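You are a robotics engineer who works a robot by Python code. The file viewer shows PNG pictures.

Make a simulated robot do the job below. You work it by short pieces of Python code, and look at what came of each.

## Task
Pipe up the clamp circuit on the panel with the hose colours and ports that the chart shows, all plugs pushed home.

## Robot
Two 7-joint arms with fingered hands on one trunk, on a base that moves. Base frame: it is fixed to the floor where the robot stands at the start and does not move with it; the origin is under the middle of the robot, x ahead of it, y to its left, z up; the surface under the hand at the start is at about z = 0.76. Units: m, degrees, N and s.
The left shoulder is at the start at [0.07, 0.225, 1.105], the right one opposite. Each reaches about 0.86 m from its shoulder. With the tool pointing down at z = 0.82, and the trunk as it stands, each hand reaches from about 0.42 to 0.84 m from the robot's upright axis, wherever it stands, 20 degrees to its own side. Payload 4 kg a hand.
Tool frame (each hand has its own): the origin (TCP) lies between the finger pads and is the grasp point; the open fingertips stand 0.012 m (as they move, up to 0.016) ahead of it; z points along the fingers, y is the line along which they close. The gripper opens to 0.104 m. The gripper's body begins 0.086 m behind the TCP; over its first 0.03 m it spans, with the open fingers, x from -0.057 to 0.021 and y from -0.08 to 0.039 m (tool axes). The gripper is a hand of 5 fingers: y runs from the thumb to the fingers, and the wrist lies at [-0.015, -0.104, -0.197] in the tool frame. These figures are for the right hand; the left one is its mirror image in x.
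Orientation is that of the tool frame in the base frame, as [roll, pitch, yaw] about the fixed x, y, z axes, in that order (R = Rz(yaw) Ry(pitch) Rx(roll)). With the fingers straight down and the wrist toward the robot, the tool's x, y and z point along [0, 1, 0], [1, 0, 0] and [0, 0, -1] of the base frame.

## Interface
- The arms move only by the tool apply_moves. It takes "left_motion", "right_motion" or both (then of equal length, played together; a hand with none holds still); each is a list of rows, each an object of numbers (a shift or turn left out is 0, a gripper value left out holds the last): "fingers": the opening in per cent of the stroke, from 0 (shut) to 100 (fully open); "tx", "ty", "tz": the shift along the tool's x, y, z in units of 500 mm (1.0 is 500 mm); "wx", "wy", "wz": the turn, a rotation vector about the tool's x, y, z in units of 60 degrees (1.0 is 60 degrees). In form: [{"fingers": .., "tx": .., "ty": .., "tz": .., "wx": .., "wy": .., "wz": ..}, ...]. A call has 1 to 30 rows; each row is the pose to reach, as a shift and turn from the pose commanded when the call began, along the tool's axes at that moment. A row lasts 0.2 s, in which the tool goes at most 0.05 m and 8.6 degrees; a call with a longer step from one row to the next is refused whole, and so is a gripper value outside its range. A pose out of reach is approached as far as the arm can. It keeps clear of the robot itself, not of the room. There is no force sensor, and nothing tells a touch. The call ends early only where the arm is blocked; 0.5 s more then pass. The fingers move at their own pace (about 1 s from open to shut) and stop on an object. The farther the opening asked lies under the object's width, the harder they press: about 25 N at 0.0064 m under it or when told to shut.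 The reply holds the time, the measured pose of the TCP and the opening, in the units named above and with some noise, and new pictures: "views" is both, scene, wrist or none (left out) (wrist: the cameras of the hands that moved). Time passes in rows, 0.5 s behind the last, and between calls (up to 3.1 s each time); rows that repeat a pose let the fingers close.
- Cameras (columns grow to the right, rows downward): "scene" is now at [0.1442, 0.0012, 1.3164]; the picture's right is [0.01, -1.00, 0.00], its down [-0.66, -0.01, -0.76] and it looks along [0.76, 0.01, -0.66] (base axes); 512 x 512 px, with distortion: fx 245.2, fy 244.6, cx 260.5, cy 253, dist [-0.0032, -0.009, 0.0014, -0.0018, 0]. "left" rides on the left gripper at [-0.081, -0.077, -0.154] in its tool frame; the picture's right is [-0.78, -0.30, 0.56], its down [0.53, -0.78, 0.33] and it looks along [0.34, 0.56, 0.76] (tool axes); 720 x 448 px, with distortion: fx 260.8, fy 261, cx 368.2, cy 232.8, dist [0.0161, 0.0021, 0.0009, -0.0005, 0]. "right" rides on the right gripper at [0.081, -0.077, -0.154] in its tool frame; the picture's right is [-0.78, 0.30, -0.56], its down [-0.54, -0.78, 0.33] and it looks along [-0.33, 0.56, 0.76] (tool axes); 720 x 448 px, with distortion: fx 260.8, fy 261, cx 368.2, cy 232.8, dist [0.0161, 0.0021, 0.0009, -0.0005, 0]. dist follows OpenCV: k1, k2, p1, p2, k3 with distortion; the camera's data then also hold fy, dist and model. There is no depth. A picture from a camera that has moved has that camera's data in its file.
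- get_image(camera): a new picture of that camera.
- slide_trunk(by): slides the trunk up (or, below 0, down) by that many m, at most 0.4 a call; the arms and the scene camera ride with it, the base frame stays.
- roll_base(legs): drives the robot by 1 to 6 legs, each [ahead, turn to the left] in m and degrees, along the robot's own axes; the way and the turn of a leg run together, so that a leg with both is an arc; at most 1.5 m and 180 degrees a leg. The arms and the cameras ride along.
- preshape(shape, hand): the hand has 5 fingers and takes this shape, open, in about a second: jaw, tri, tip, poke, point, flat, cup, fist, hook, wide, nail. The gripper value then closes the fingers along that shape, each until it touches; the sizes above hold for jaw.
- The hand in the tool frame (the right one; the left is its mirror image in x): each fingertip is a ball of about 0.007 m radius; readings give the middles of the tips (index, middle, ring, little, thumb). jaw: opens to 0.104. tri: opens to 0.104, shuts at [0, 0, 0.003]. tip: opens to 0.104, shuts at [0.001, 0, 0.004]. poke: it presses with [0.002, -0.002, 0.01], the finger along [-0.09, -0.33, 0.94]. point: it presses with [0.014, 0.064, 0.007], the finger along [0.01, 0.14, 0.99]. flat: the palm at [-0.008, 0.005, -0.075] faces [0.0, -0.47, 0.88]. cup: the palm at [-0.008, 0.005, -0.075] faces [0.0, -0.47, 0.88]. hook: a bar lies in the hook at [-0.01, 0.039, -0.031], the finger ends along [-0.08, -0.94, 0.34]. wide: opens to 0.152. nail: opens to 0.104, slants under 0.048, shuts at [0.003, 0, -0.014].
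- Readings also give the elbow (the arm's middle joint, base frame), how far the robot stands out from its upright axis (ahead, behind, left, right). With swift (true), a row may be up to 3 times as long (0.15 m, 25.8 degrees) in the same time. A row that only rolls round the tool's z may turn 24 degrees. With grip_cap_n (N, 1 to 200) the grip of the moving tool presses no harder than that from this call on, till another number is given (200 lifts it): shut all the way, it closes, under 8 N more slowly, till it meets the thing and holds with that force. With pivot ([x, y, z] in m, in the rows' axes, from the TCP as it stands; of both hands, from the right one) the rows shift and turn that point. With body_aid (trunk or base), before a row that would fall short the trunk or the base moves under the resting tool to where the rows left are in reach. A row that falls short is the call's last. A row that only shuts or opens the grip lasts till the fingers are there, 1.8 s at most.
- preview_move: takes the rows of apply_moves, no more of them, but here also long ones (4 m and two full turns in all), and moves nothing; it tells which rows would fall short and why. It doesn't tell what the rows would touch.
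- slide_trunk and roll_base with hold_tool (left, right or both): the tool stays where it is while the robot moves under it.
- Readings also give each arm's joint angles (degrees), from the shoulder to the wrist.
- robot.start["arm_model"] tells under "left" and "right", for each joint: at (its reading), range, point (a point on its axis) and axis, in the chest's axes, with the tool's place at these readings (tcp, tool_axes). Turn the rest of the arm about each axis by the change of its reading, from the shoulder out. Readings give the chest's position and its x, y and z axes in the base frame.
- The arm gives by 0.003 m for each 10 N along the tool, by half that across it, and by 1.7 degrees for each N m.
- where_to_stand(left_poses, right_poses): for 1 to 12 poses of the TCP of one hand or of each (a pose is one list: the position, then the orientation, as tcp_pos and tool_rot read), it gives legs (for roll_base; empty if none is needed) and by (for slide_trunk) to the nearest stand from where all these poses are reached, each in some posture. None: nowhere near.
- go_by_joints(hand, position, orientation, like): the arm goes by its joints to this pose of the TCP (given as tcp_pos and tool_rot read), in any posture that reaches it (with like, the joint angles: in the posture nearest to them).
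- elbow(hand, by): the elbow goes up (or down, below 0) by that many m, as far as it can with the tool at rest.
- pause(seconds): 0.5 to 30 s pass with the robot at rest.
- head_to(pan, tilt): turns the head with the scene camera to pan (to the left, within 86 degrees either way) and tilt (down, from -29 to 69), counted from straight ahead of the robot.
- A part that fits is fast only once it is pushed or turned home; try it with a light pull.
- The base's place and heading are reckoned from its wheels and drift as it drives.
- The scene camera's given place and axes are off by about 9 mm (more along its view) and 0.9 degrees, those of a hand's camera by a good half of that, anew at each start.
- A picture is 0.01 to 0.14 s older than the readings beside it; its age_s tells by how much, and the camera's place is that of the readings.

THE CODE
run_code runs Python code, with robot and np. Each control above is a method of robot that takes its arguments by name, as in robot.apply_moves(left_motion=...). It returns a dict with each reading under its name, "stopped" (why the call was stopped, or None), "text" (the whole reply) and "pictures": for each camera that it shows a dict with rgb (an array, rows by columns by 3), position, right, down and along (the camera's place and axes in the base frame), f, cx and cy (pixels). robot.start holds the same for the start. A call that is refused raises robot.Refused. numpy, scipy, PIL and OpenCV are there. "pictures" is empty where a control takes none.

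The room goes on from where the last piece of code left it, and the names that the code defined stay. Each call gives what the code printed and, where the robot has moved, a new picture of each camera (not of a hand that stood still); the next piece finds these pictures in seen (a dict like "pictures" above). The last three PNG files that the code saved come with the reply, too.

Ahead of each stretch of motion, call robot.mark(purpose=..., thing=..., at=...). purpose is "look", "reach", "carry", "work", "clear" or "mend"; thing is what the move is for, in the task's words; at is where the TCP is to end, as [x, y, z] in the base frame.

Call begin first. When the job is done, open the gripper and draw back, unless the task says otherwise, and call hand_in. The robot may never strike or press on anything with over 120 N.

Request:
begin()

```text
The code runs in /workdir/runs/start0.
time: 0.0
left_tcp_pos: [0.4173, 0.3543, 1.262]
left_tool_rot: [180.0, 0.1, 90.1]
left_grip_width: 0.1035
left_shape: jaw
left_fingertips: [[-0.0064, 0.0582, 0.0033], [0.0113, 0.0593, 0.0036], [0.0279, 0.0604, 0.0009], [0.0432, 0.0563, -0.0187], [-0.0001, -0.0593, 0.0016]]
left_joint angles: [125.5, 63.3, -63.4, 97.1, 92.6, -115.2, 34.4]
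left_elbow: [0.199, 0.5116, 1.2091]
right_tcp_pos: [0.5888, -0.1601, 1.2079]
right_tool_rot: [180.0, 0.0, 90.0]
right_grip_width: 0.1034
right_shape: jaw
right_fingertips: [[0.0065, 0.0582, 0.0027], [-0.0104, 0.0597, 0.0036], [-0.0279, 0.0594, -0.0003], [-0.0426, 0.0569, -0.0186], [-0.0001, -0.0585, 0.0018]]
right_joint angles: [109.9, 30.5, -64.3, 80.9, -107.6, 103.7, -135.0]
right_elbow: [0.3439, -0.3775, 1.214]
trunk travel left (down, up): [-0.6, 0.34]
robot x, y, heading: [-0.0001, -0.0006, -0.2]
stands out: [0.665, 0.27, 0.586, 0.456]
chest position: [0.0008, -0.0006, 1.104]
chest axes: [[1.0, 0.0, -0.0002], [0.0, 1.0, -0.0001], [0.0002, 0.0001, 1.0]]
head pan, tilt: [0.8, 41.0]
at 0 s; pictures: scene, right, left
```

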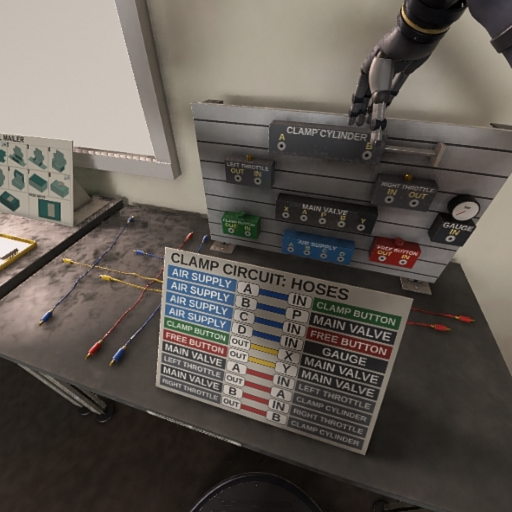

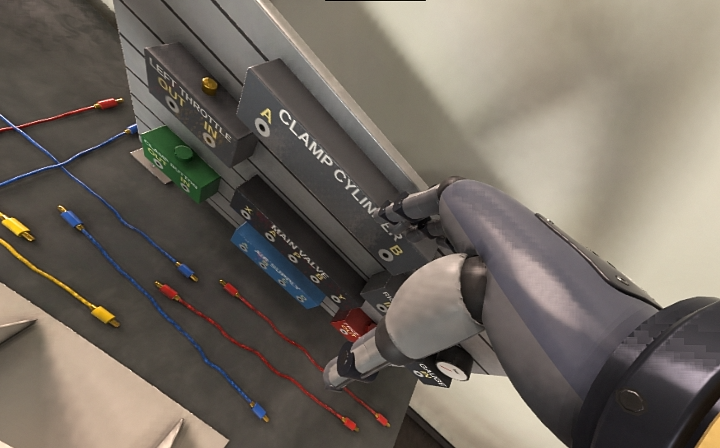

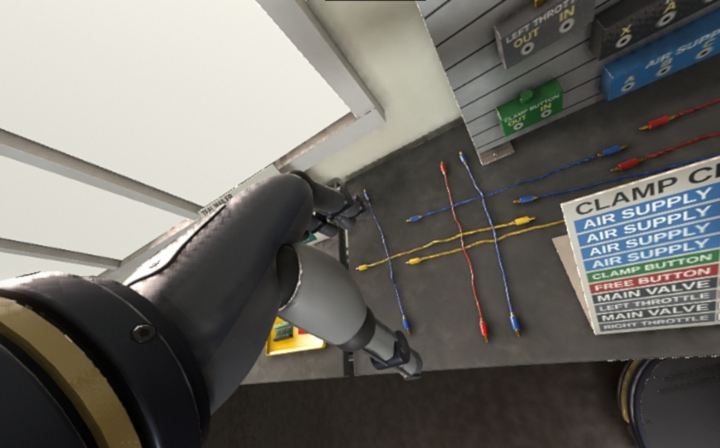

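```python
import cv2, json
from PIL import Image
print(robot.start.keys())
print(robot.start['text'])
for k,p in robot.start['pictures'].items():
    print(k, {a:(b if a!='rgb' else b.shape) for a,b in p.items()})
print(robot.start['arm_model'])
def save(name, img, box=None, s=1):
    im=np.asarray(img)
    if box is not None:
        im=im[box[1]:box[3],box[0]:box[2]]
    if s!=1: im=cv2.resize(im,None,fx=s,fy=s,interpolation=cv2.INTER_CUBIC)
    Image.fromarray(im).save(name)
P0=robot.start['pictures']
save('a.png',P0['scene']['rgb'],(140,230,430,470),4)
save('b.png',P0['scene']['rgb'],(180,90,512,310),4)
save('c.png',P0['scene']['rgb'],(0,190,256,400),4)
```

```text
dict_keys(['stopped', 'text', 'time', 'left_tcp_pos', 'left_tool_rot', 'left_grip_width', 'left_shape', 'left_fingertips', 'left_joint angles', 'left_elbow', 'right_tcp_pos', 'right_tool_rot', 'right_grip_width', 'right_shape', 'right_fingertips', 'right_joint angles', 'right_elbow', 'trunk travel left (down, up)', 'robot x, y, heading', 'stands out', 'chest position', 'chest axes', 'head pan, tilt', 'pictures', 'arm_model'])
time: 0.0
left_tcp_pos: [0.4173, 0.3543, 1.262]
left_tool_rot: [180.0, 0.1, 90.1]
left_grip_width: 0.1035
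left_shape: jaw
left_fingertips: [[-0.0064, 0.0582, 0.0033], [0.0113, 0.0593, 0.0036], [0.0279, 0.0604, 0.0009], [0.0432, 0.0563, -0.0187], [-0.0001, -0.0593, 0.0016]]
left_joint angles: [125.5, 63.3, -63.4, 97.1, 92.6, -115.2, 34.4]
left_elbow: [0.199, 0.5116, 1.2091]
right_tcp_pos: [0.5888, -0.1601, 1.2079]
right_tool_rot: [180.0, 0.0, 90.0]
right_grip_width: 0.1034
right_shape: jaw
right_fingertips: [[0.0065, 0.0582, 0.0027], [-0.0104, 0.0597, 0.0036], [-0.0279, 0.0594, -0.0003], [-0.0426, 0.0569, -0.0186], [-0.0001, -0.0585, 0.0018]]
right_joint angles: [109.9, 30.5, -64.3, 80.9, -107.6, 103.7, -135.0]
right_elbow: [0.3439, -0.3775, 1.214]
trunk travel left (down, up): [-0.6, 0.34]
robot x, y, heading: [-0.0001, -0.0006, -0.2]
stands out: [0.665, 0.27, 0.586, 0.456]
chest position: [0.0008, -0.0006, 1.104]
chest axes: [[1.0, 0.0, -0.0002], [0.0, 1.0, -0.0001], [0.0002, 0.0001, 1.0]]
head pan, tilt: [0.8, 41.0]
scene {'position': array([1.4420e-01, 1.2000e-03, 1.3164e+00]), 'right': array([ 1.330e-02, -9.999e-01,  1.000e-04]), 'down': array([-0.6555, -0.0088, -0.7551]), 'along': array([ 0.7551,  0.01  , -0.6556]), 'f': 245.2, 'cx': 260.5, 'cy': 253.0, 'fy': 244.6, 'dist': array([-0.0032, -0.009 ,  0.0014, -0.0018,  0.    ]), 'model': 'radial', 'age_s': 0.031, 'rgb': (512, 512, 3)}
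right {'position': array([ 0.5096, -0.0801,  1.3592]), 'right': array([ 0.2974, -0.7756,  0.5569]), 'down': array([-0.7764, -0.5359, -0.3318]), 'along': array([ 0.5557, -0.3337, -0.7615]), 'f': 260.8, 'cx': 368.2, 'cy': 232.8, 'fy': 261.0, 'dist': array([ 0.0161,  0.0021,  0.0009, -0.0005,  0.    ]), 'model': 'radial', 'age_s': 0.031, 'rgb': (448, 720, 3)}
left {'position': array([0.3392, 0.2726, 1.4167]), 'right': array([-0.296 , -0.7766, -0.5561]), 'down': array([-0.7767,  0.5346, -0.3331]), 'along': array([ 0.556 ,  0.3333, -0.7614]), 'f': 260.8, 'cx': 368.2, 'cy': 232.8, 'fy': 261.0, 'dist': array([ 0.0161,  0.0021,  0.0009, -0.0005,  0.    ]), 'model': 'radial', 'age_s': 0.021, 'rgb': (448, 720, 3)}
{'left': {'at': [125.5, 63.27, -63.36, 97.15, 92.64, -115.17, 34.37], 'range': [[-66.0, 170.0], [-23.0, 147.0], [-147.0, 147.0], [2.0, 144.0], [-164.0, 164.0], [-115.0, 115.0], [-172.0, 172.0]], 'point': [[0.0698, 0.1549, 0.0001], [0.0698, 0.2249, 0.0001], [0.106, 0.3133, 0.026], [0.1984, 0.5116, 0.1029], [0.2404, 0.4777, 0.1885], [0.3123, 0.3702, 0.355], [0.3454, 0.3702, 0.3111]], 'axis': [[0.0, -1.0, -0.0001], [-0.5809, -0.0001, 0.814], [-0.3661, -0.8931, -0.2614], [0.8452, -0.2016, -0.495], [-0.3408, 0.5101, -0.7897], [-0.4502, -0.826, -0.3393], [-0.6021, 0.0001, 0.7984]], 'slides': [False, False, False, False, False, False, False], 'tcp': [0.4168, 0.3551, 0.1578], 'tool_axes': [[-0.0007, 1.0, -0.0007], [1.0, 0.0007, 0.0003], [0.0003, -0.0007, -1.0]]}, 'right': {'at': [109.92, 30.47, -64.27, 80.9, -107.62, 103.71, -135.04], 'range': [[-66.0, 170.0], [-23.0, 147.0], [-147.0, 147.0], [2.0, 144.0], [-164.0, 164.0], [-115.0, 115.0], [-172.0, 172.0]], 'point': [[0.0698, -0.1551, 0.0001], [0.0698, -0.2251, 0.0001], [0.15, -0.2753, 0.0291], [0.3428, -0.3769, 0.1083], [0.3982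, -0.3213, 0.1721], [0.4838, -0.1766, 0.2993], [0.5169, -0.1765, 0.2554]], 'axis': [[0.0, -1.0, -0.0001], [0.3409, 0.0001, -0.9401], [0.8103, -0.5071, 0.2938], [-0.514, -0.3742, 0.7719], [0.4061, 0.6865, 0.6032], [-0.5645, 0.7075, -0.4251], [0.6019, 0.0004, -0.7986]], 'slides': [False, False, False, False, False, False, False], 'tcp': [0.5883, -0.1615, 0.1021], 'tool_axes': [[-0.0004, 1.0, 0.0002], [1.0, 0.0004, 0.0001], [0.0001, 0.0002, -1.0]]}}
at 0 s; pictures: a.png, b.png, c.png
```

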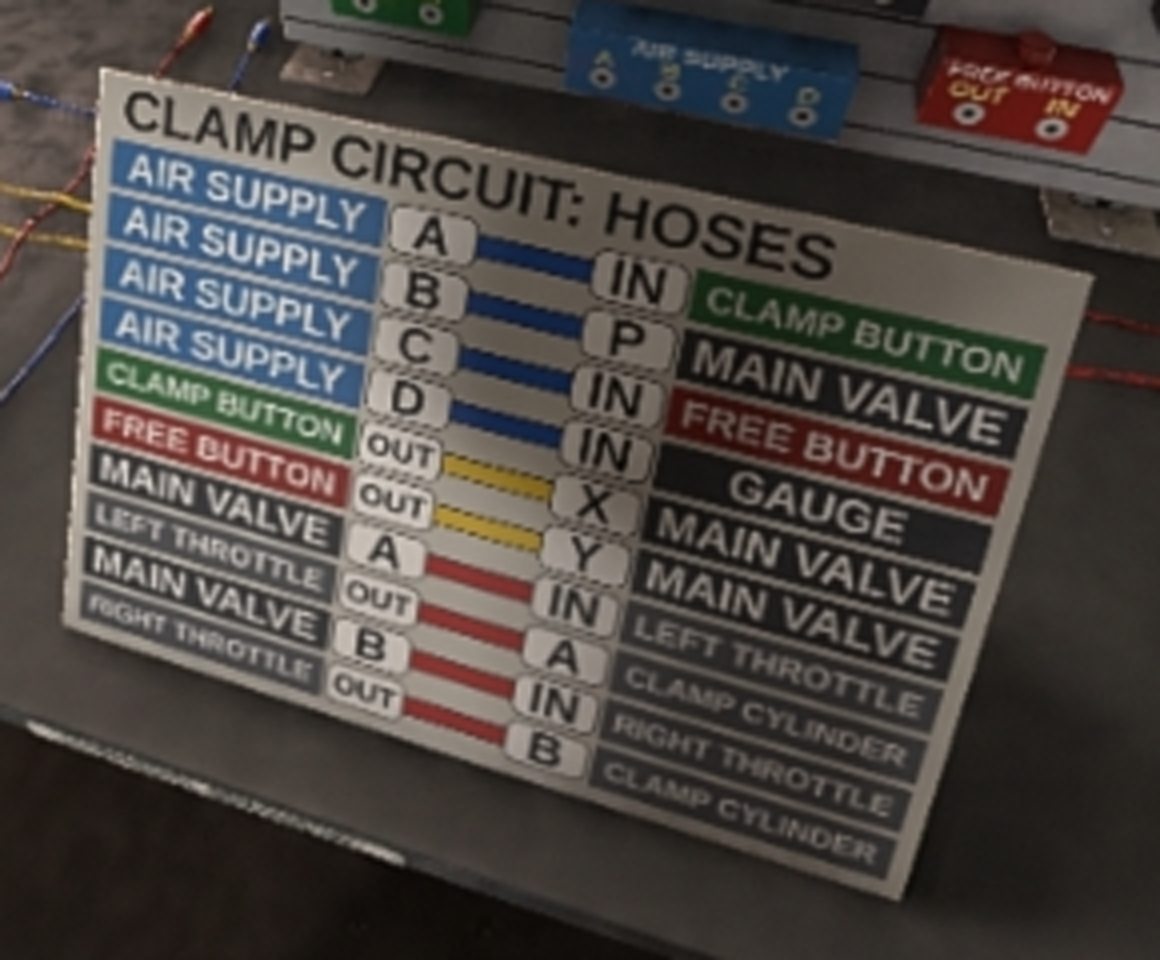

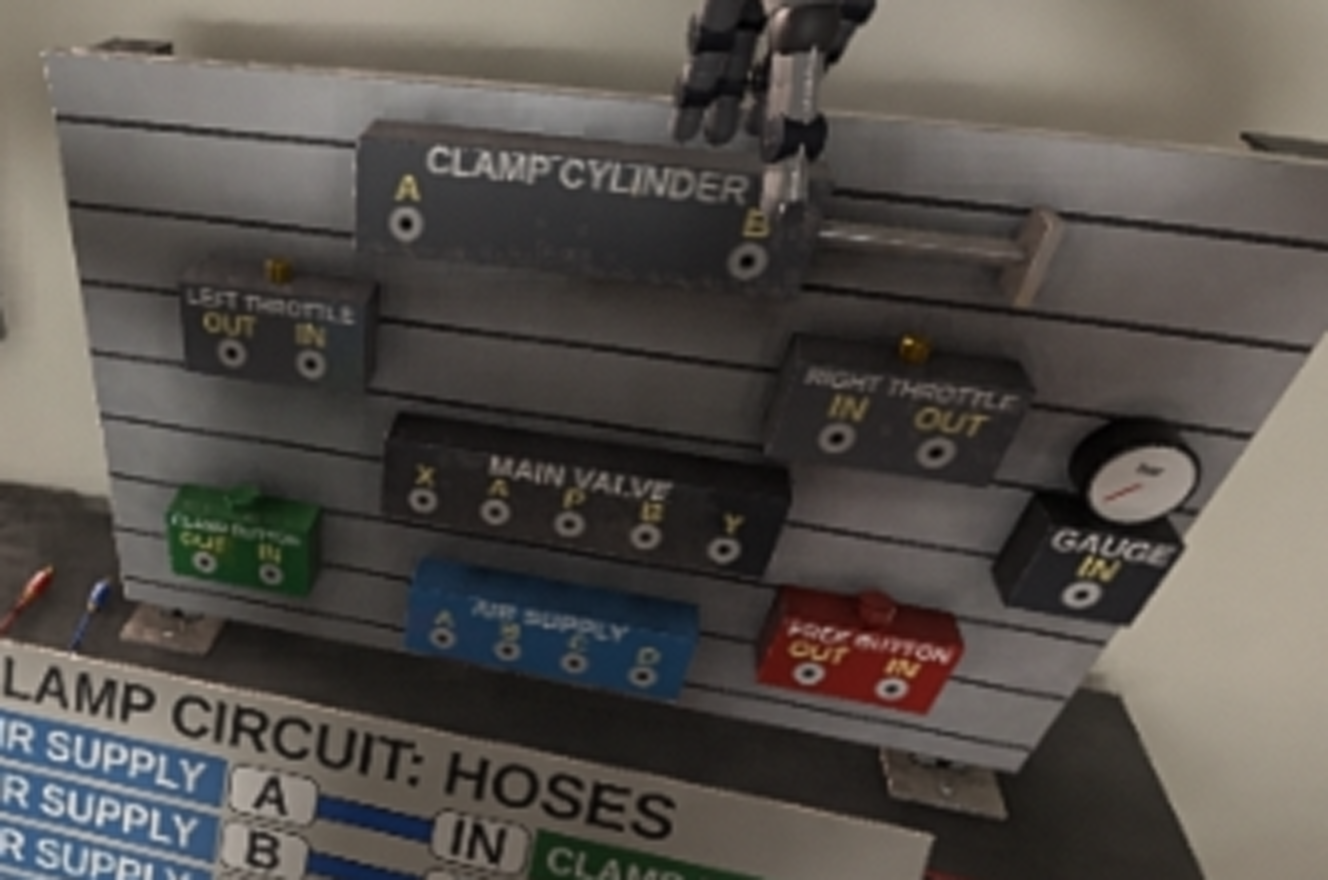

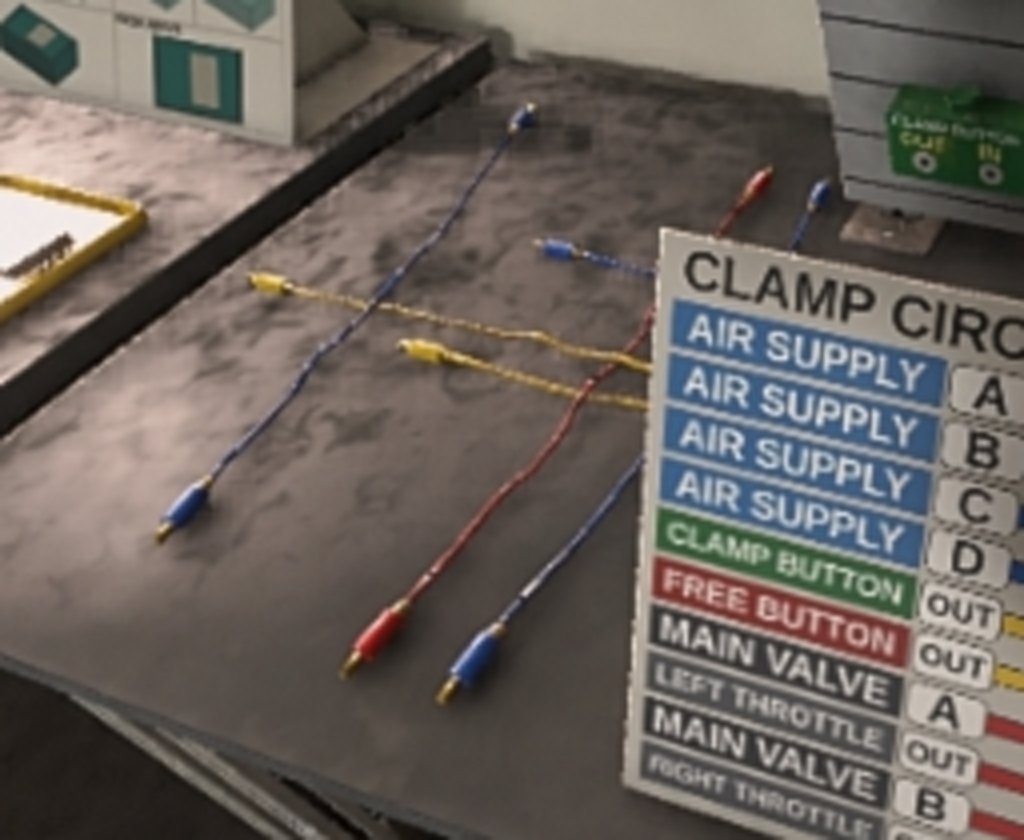

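```python
save('a.png',P0['left']['rgb'],(330,0,720,400),3)
save('b.png',P0['right']['rgb'],(0,0,520,448),3)
```

```text
at 0 s; pictures: a.png, b.png
```

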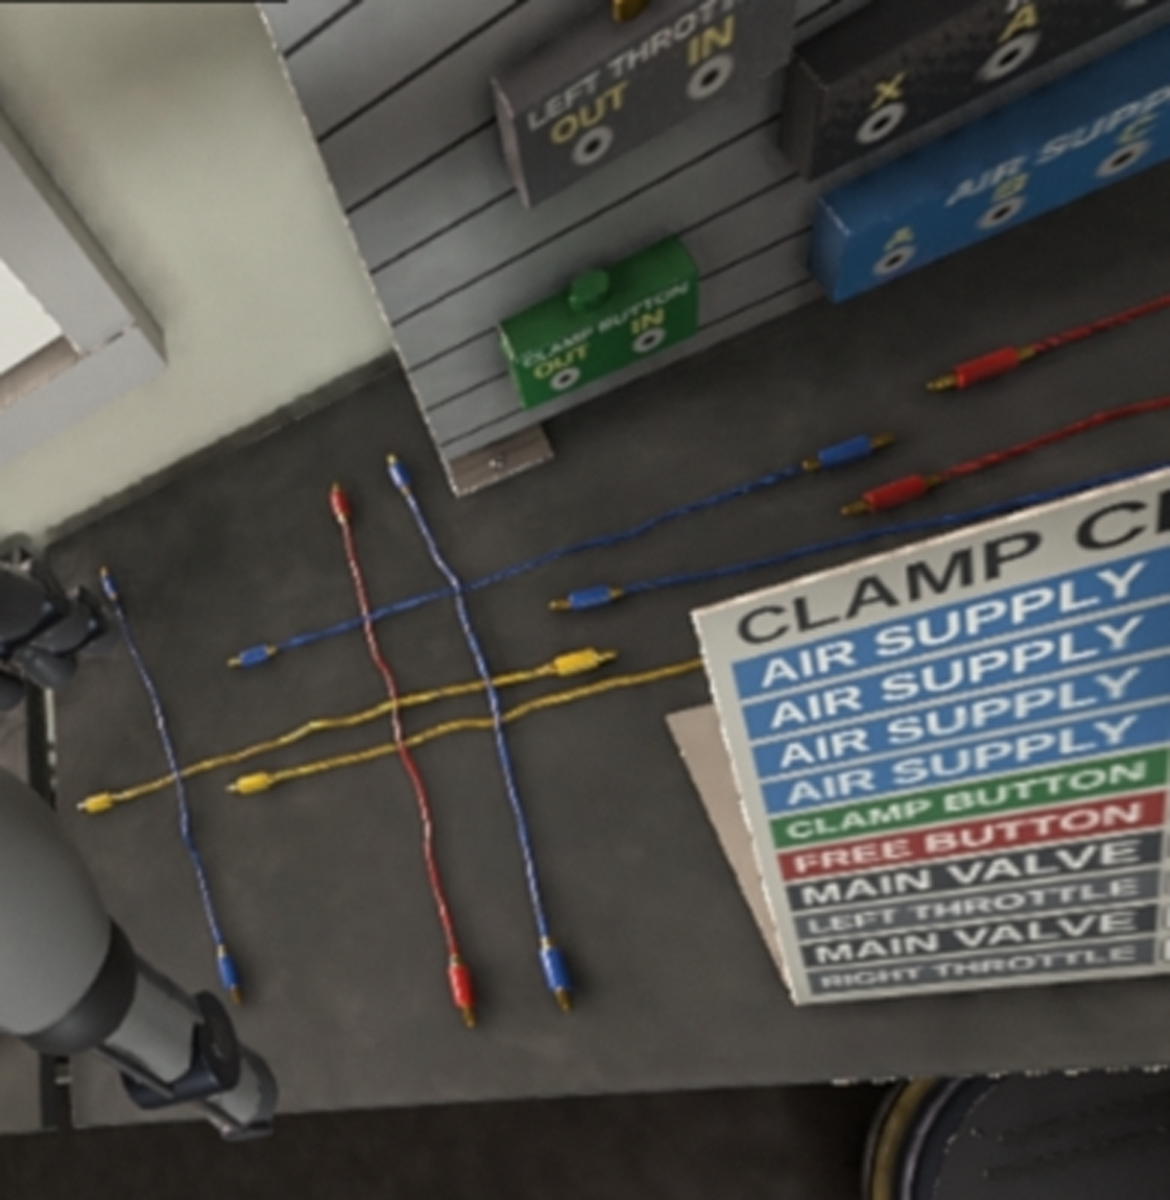

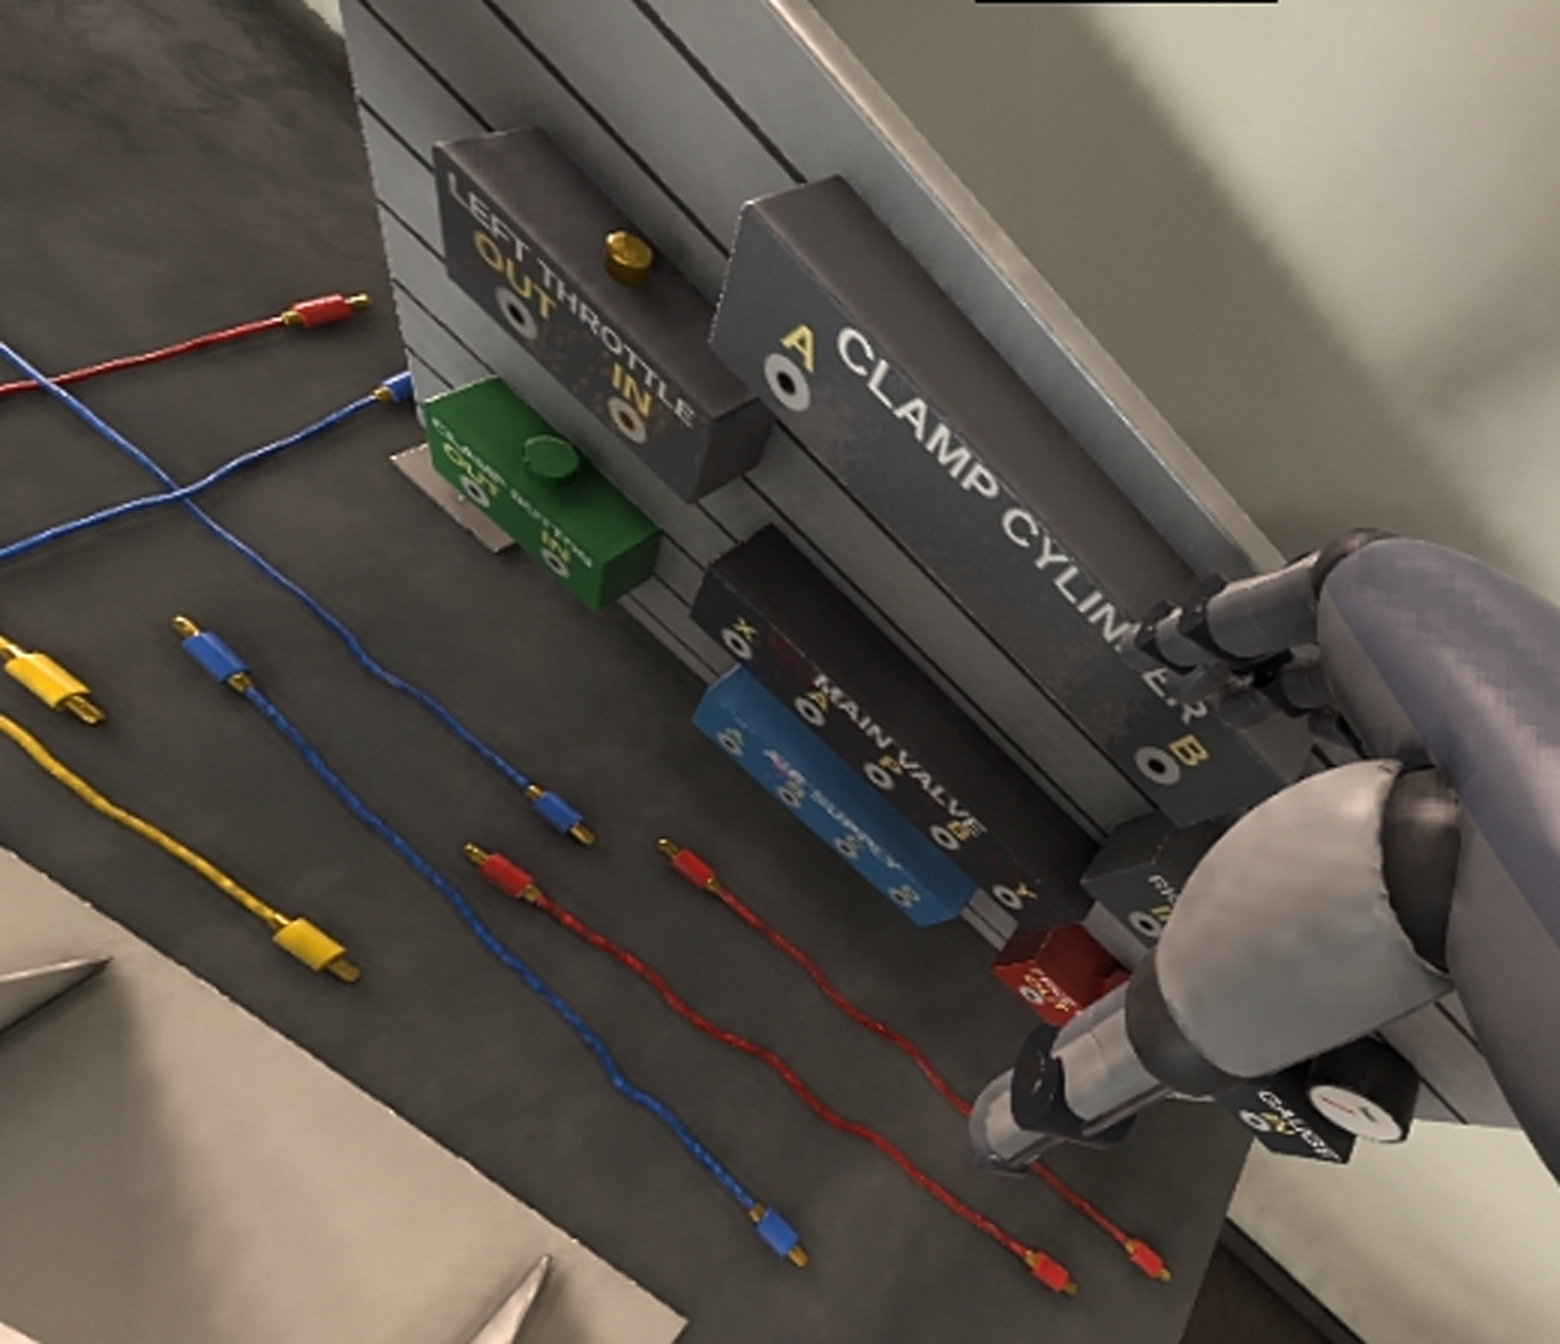

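```python
from scipy.spatial.transform import Rotation as Rot
from scipy.optimize import least_squares
np.set_printoptions(precision=4, suppress=True, linewidth=160)
def Kmat(p): return np.array([[p['f'],0,p['cx']],[0,p.get('fy',p['f']),p['cy']],[0,0,1.]])
def Rcam(p): return np.array([p['right'],p['down'],p['along']]).T
def ray(p,uv):
    x=cv2.undistortPoints(np.array([[uv]],float),Kmat(p),np.array(p['dist'],float))[0,0]
    d=Rcam(p)@np.array([x[0],x[1],1.]); return np.array(p['position']),d/np.linalg.norm(d)
def proj(p,X):
    X=np.atleast_2d(X); Xc=(X-np.array(p['position']))@Rcam(p)
    uv,_=cv2.projectPoints(Xc.reshape(-1,1,3),np.zeros(3),np.zeros(3),Kmat(p),np.array(p['dist'],float))
    uv=uv.reshape(-1,2); return uv[0] if len(uv)==1 else uv
def tri(obs):
    A=np.zeros((3,3));b=np.zeros(3);R=[]
    for p,uv in obs:
        o,d=ray(p,uv);M=np.eye(3)-np.outer(d,d);A+=M;b+=M@o;R.append((o,M))
    X=np.linalg.solve(A,b)
    return X,[round(float(np.linalg.norm(M@(X-o))),4) for o,M in R]
def onz(p,uv,z):
    o,d=ray(p,uv);return o+d*(z-o[2])/d[2]
S=lambda x,y:(180+(x+.5)/4-.5,90+(y+.5)/4-.5)
L=lambda x,y:(330+(x+.5)/3-.5,(y+.5)/3-.5)
Rr=lambda x,y:((x+.5)/3-.5,(y+.5)/3-.5)
sc={'CA':S(406,223),'CB':S(747,261),'LO':S(231,353),'LI':S(310,364),'RI':S(836,438),'RO':S(935,453),'X':S(423,500),'MA':S(495,512),'P':S(569,524),'MB':S(645,537),'Y':S(723,550),'GO':S(204,561),'GI':S(271,573),'SA':S(442,638),'SB':S(508,651),'SC':S(574,663),'SD':S(642,676),'FO':S(808,673),'FI':S(891,689),'GA':S(1081,595)}
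lf={'LO':L(592,146),'LI':L(710,77),'X':L(880,124),'MA':L(1009,59),'GO':L(565,379),'GI':L(648,341),'SA':L(893,261),'SB':L(1000,213),'SC':L(1121,159)}
rt={'CA':Rr(787,382),'CB':Rr(1157,765),'LO':Rr(516,312),'LI':Rr(627,420),'X':Rr(737,643),'MA':Rr(809,711),'P':Rr(878,775),'MB':Rr(945,837),'Y':Rr(1007,895),'GO':Rr(475,492),'GI':Rr(554,562),'SA':Rr(729,742),'SB':Rr(789,795),'SC':Rr(846,847),'SD':Rr(901,896),'FO':Rr(1032,994),'RI':Rr(1146,923),'GA':Rr(1254,1119)}
ports0={}
for k in sc:
    obs=[(P0['scene'],sc[k])]
    if k in lf: obs.append((P0['left'],lf[k]))
    if k in rt: obs.append((P0['right'],rt[k]))
    if len(obs)>1:
        X,e=tri(obs);ports0[k]=X;print(k,X,e)
C=lambda x,y:((x+.5)/4-.5,190+(y+.5)/4-.5)
print('plugs')
for n,a,b in [('blueL near',C(185,508),L(227,970)),('red near',C(378,635),L(460,985)),('blue near',C(475,660),L(555,970)),('red far',C(757,186),L(339,502)),('blue far',C(820,195),L(398,474)),('blueL far',C(522,118),L(108,585)),('y1',C(270,284),L(96,802)),('y2',C(424,351),L(252,783)),('b',C(558,248),L(254,656))]:
    print(n,*tri([(P0['scene'],a),(P0['left'],b)]))
for n,a,b in [('y1',Rr(45,680),L(577,662)),('b3',Rr(213,658),L(589,598)),('b4',Rr(556,812),L(845,451)),('r2',Rr(505,874),L(895,493)),('r3',Rr(692,868),L(987,367))]:
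    print(n,*tri([(P0['right'],a),(P0['left'],b)]))
A=lambda x,y:(140+(x+.5)/4-.5,230+(y+.5)/4-.5)
print('chart TL',*tri([(P0['scene'],A(101,68)),(P0['left'],L(692,610))]))
print('chart BL',*tri([(P0['scene'],A(64,624)),(P0['left'],L(797,1003))]))
```

```text
CA [ 0.6937 -0.0338  1.148 ] [0.0024, 0.0024]
CB [ 0.6581 -0.2076  1.1401] [0.0022, 0.0022]
LO [0.7164 0.0656 1.0637] [0.0009, 0.0008, 0.0016]
LI [0.704  0.017  1.0628] [0.0011, 0.0011, 0.002]
RI [ 0.6407 -0.2787  1.049 ] [0.0011, 0.0011]
X [ 0.6868 -0.0555  0.9787] [0.0011, 0.002, 0.0028]
MA [ 0.6752 -0.1007  0.9774] [0.001, 0.0027, 0.0034]
P [ 0.6696 -0.1464  0.9714] [0.0013, 0.0013]
MB [ 0.6594 -0.1933  0.9687] [0.0008, 0.0008]
Y [ 0.649  -0.2398  0.9665] [0.0008, 0.0008]
GO [0.7235 0.0943 0.9014] [0.0011, 0.0005, 0.0007]
GI [0.7118 0.0461 0.9001] [0.0004, 0.0008, 0.001]
SA [ 0.6816 -0.077   0.8672] [0.0014, 0.0024, 0.0027]
SB [ 0.6711 -0.123   0.8648] [0.0016, 0.0029, 0.0032]
SC [ 0.6594 -0.1683  0.8641] [0.0018, 0.0033, 0.0032]
SD [ 0.6541 -0.2151  0.8555] [0.0001, 0.0001]
FO [ 0.6303 -0.3149  0.8813] [0.0005, 0.0005]
GA [ 0.6024 -0.4369  0.9701] [0.0005, 0.0005]
plugs
blueL near [0.496  0.5387 0.7974] [0.0036, 0.0036]
red near [0.4174 0.378  0.7918] [0.0028, 0.0028]
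blue near [0.4035 0.3177 0.7908] [0.0018, 0.0018]
red far [0.8264 0.2577 0.8024] [0.003, 0.003]
blue far [0.8173 0.2024 0.7988] [0.0017, 0.0017]
blueL far [0.9127 0.4973 0.8126] [0.0007, 0.0007]
y1 [0.6925 0.6007 0.8061] [0.0035, 0.0035]
y2 [0.6257 0.4492 0.8036] [0.0031, 0.0031]
b [0.7326 0.3937 0.8088] [0.0017, 0.0017]
y1 [0.5819 0.186  0.7932] [0.0013, 0.0013]
b3 [0.6209 0.152  0.7934] [0.0012, 0.0012]
b4 [ 0.6215 -0.0192  0.7936] [0.001, 0.001]
r2 [ 0.581  -0.0186  0.7891] [0.0011, 0.0011]
r3 [ 0.6258 -0.1017  0.7895] [0.0023, 0.0023]
chart TL [0.481  0.1751 1.0388] [0.0016, 0.0016]
chart BL [0.3407 0.2142 0.7894] [0.0017, 0.0017]
at 0 s; pictures: none, as the robot has not moved
```

```python
def gam(im,g=0.6): return (255*(np.asarray(im)/255.)**g).astype(np.uint8)
save('a.png',gam(P0['scene']['rgb']),(256,230,512,512),4)
save('b.png',gam(P0['scene']['rgb']),(0,256,300,512),4)
save('c.png',gam(P0['left']['rgb']),None,2)
for uv in [(0,356),(150,413),(365,484),(440,511),(460,265),(511,368),(130,203),(0,297)]:
    print(uv,onz(P0['scene'],uv,0.783))
```

```text
(0, 356) [0.3962 0.5922 0.783 ]
(150, 413) [0.2926 0.2121 0.783 ]
(365, 484) [ 0.1963 -0.1662  0.783 ]
(440, 511) [ 0.1628 -0.2732  0.783 ]
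(460, 265) [ 0.71   -0.6251  0.783 ]
(511, 368) [ 0.3828 -0.545   0.783 ]
(130, 203) [1.0839 0.5803 0.783 ]
(0, 297) [0.5635 0.7296 0.783 ]
at 0 s; pictures: a.png, b.png, c.png
```

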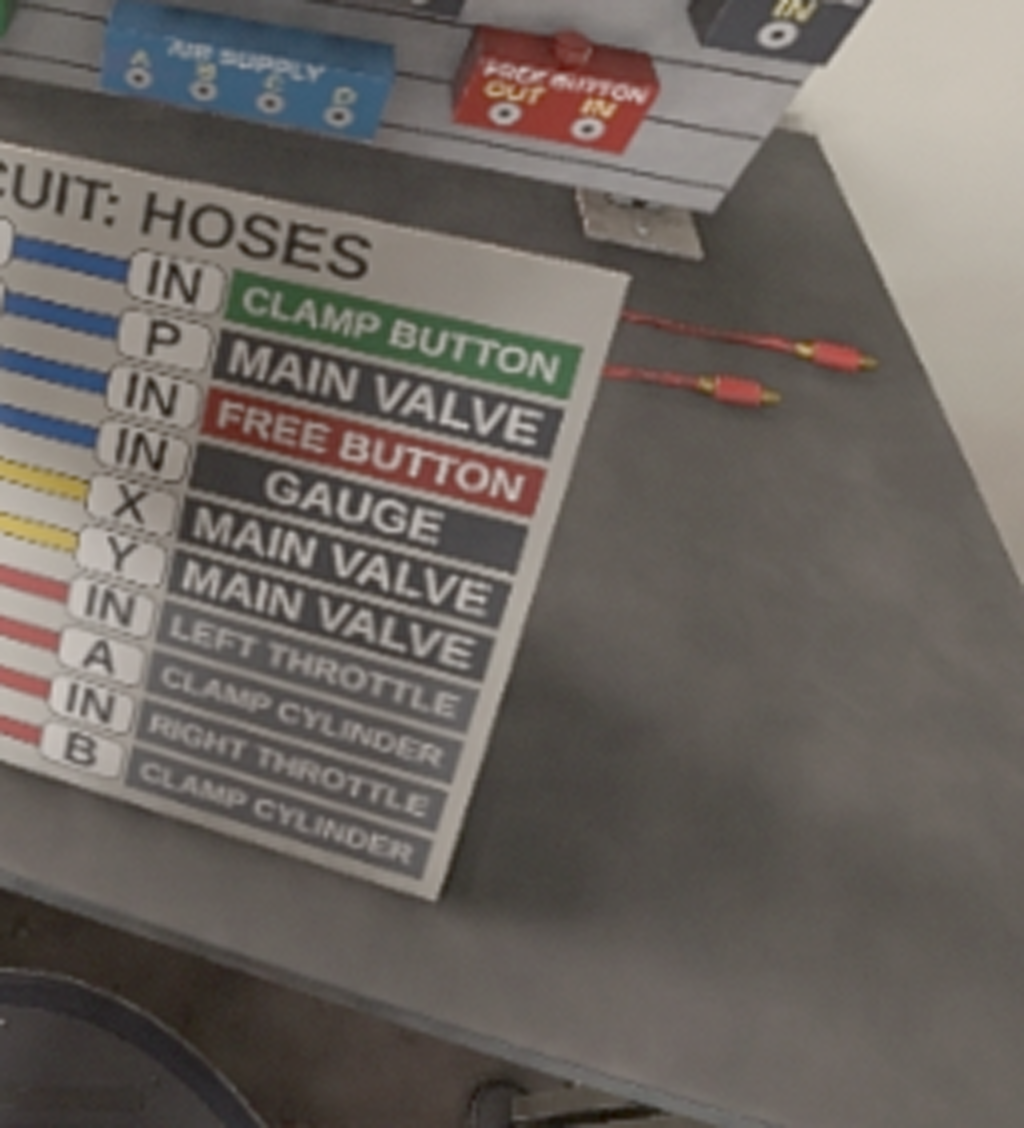

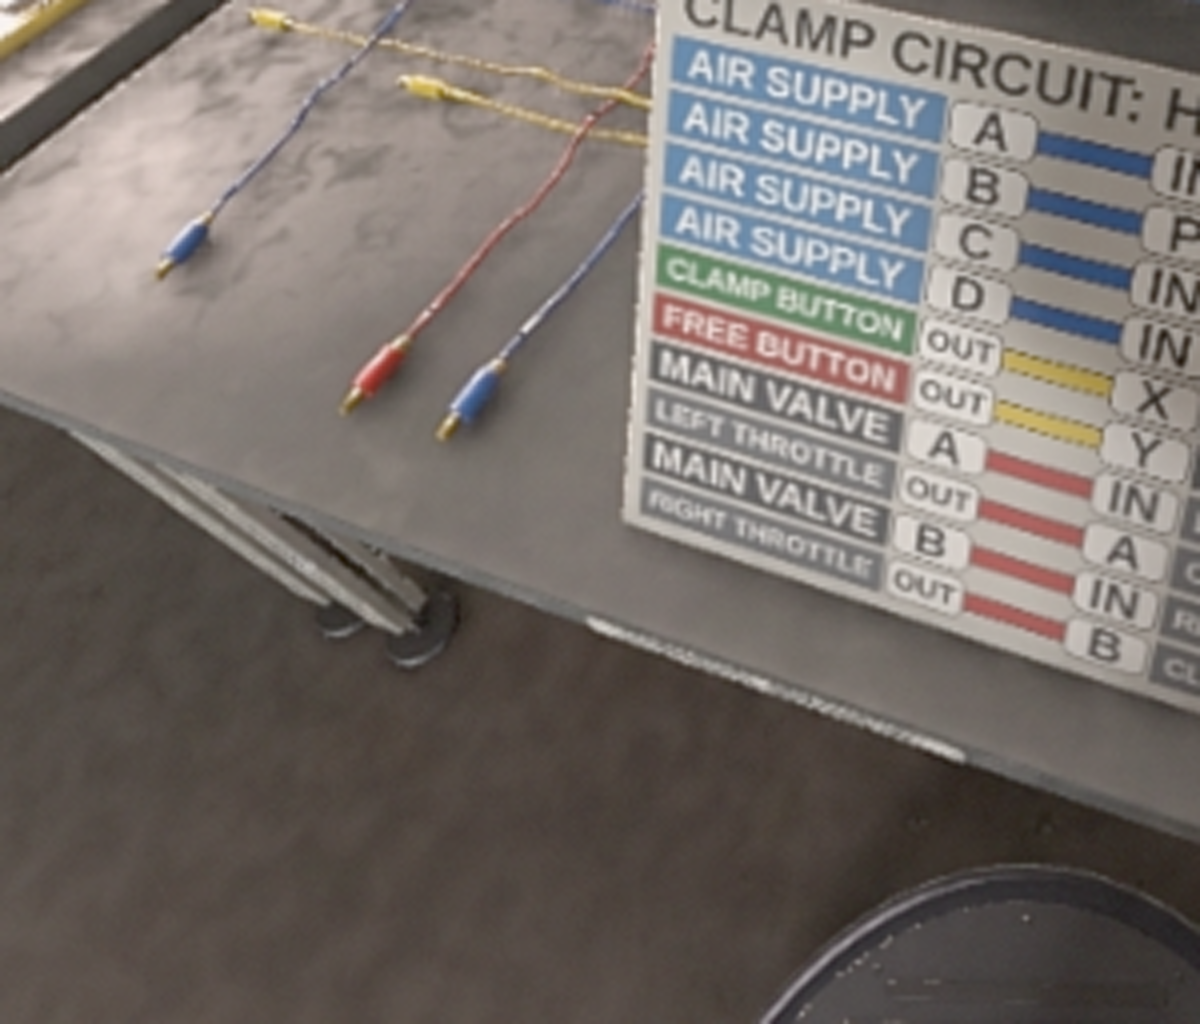

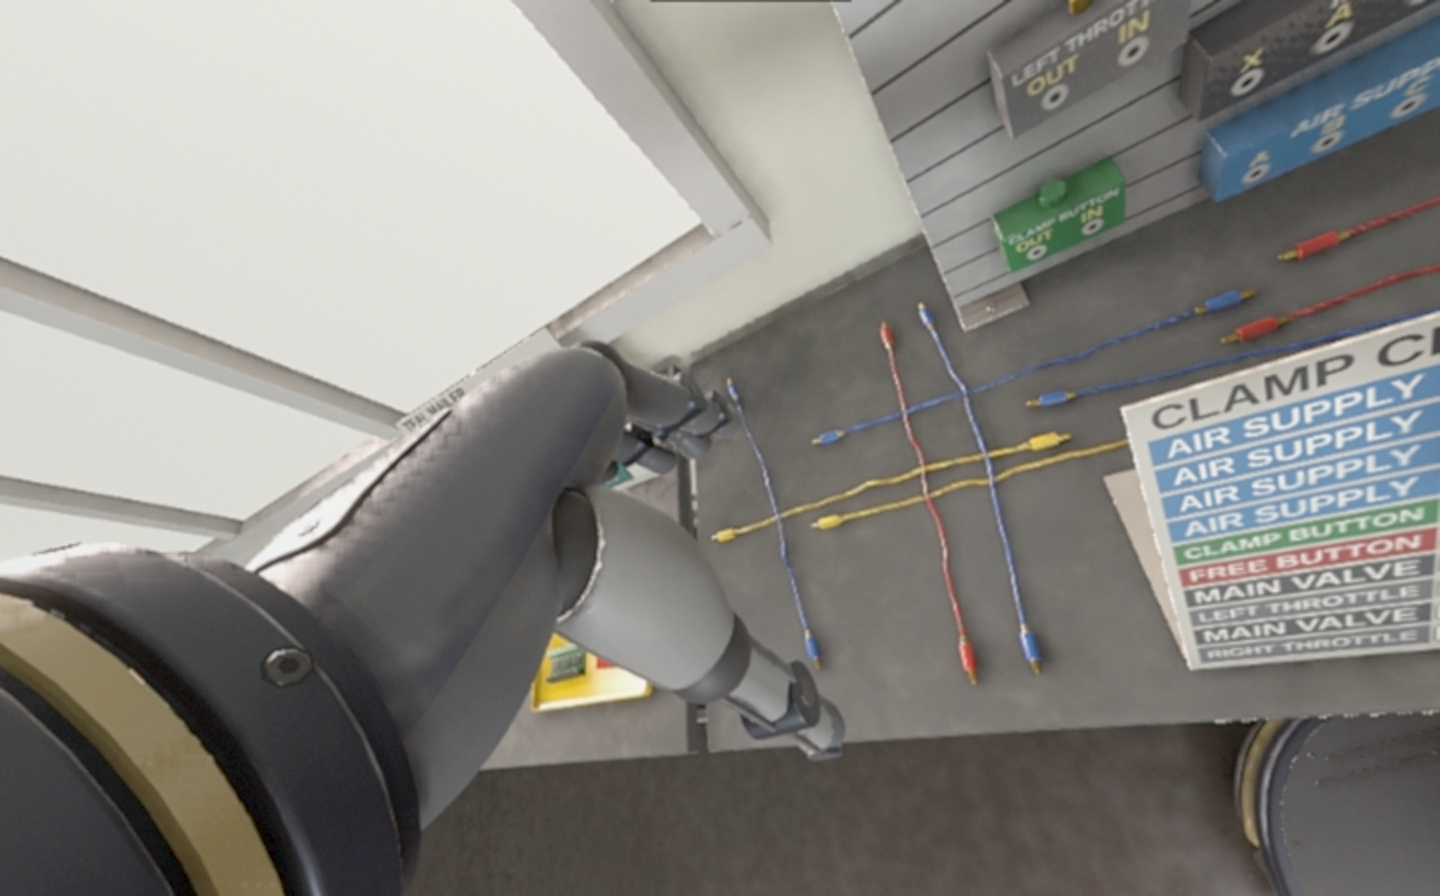

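```python
LOG=[]
def keep(r,tag=''):
    global last
    last=r
    return r
def allpics(tag):
    out={}
    for c in ['scene','left','right']:
        r=robot.get_image(camera=c)
        out[c]=r['pictures'][c]
        out[c]['reading']={k:v for k,v in r.items() if k not in('pictures','text')}
    PICS[tag]=out
    return out
PICS={'0':P0}
a=allpics('0b')
print(a['left']['reading'])
robot.mark(purpose='look',thing='hoses behind the chart',at=[0.589,-0.160,1.408])
r=keep(robot.slide_trunk(by=0.2))
print(r['text'])
P1=allpics('1')
save('a.png',gam(P1['scene']['rgb'],0.8),None,2.5)
save('b.png',gam(P1['right']['rgb'],0.8),None,2)
save('c.png',gam(P1['left']['rgb'],0.8),None,2)
```

```text
{'stopped': None, 'taken': ''}
time: 3.0
left_tcp_pos: [0.4161, 0.3562, 1.4613]
left_tool_rot: [-179.9, 0.1, 90.2]
left_grip_width: 0.1035
left_shape: jaw
left_fingertips: [[-0.0064, 0.0582, 0.0033], [0.0113, 0.0593, 0.0036], [0.0279, 0.0604, 0.0009], [0.0432, 0.0563, -0.0187], [-0.0001, -0.0593, 0.0016]]
left_joint angles: [125.6, 63.3, -63.4, 97.0, 92.6, -115.2, 34.3]
left_elbow: [0.1984, 0.5119, 1.4067]
right_tcp_pos: [0.59, -0.1634, 1.4053]
right_tool_rot: [-179.9, 0.0, 90.0]
right_grip_width: 0.1034
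right_shape: jaw
right_fingertips: [[0.0065, 0.0582, 0.0027], [-0.0104, 0.0597, 0.0036], [-0.0279, 0.0594, -0.0003], [-0.0426, 0.0569, -0.0186], [-0.0001, -0.0585, 0.0018]]
right_joint angles: [109.9, 30.5, -64.3, 80.9, -107.6, 103.7, -135.1]
right_elbow: [0.3454, -0.3774, 1.4082]
trunk travel left (down, up): [-0.8, 0.14]
robot x, y, heading: [-0.0001, -0.0006, -0.2]
stands out: [0.665, 0.27, 0.585, 0.457]
chest position: [-0.0005, -0.0006, 1.3035]
chest axes: [[1.0, 0.0, -0.0006], [0.0, 1.0, -0.0001], [0.0006, 0.0001, 1.0]]
head pan, tilt: [0.8, 41.0]
at 3 s; pictures: scene, right, left, a.png, b.png, c.png
```

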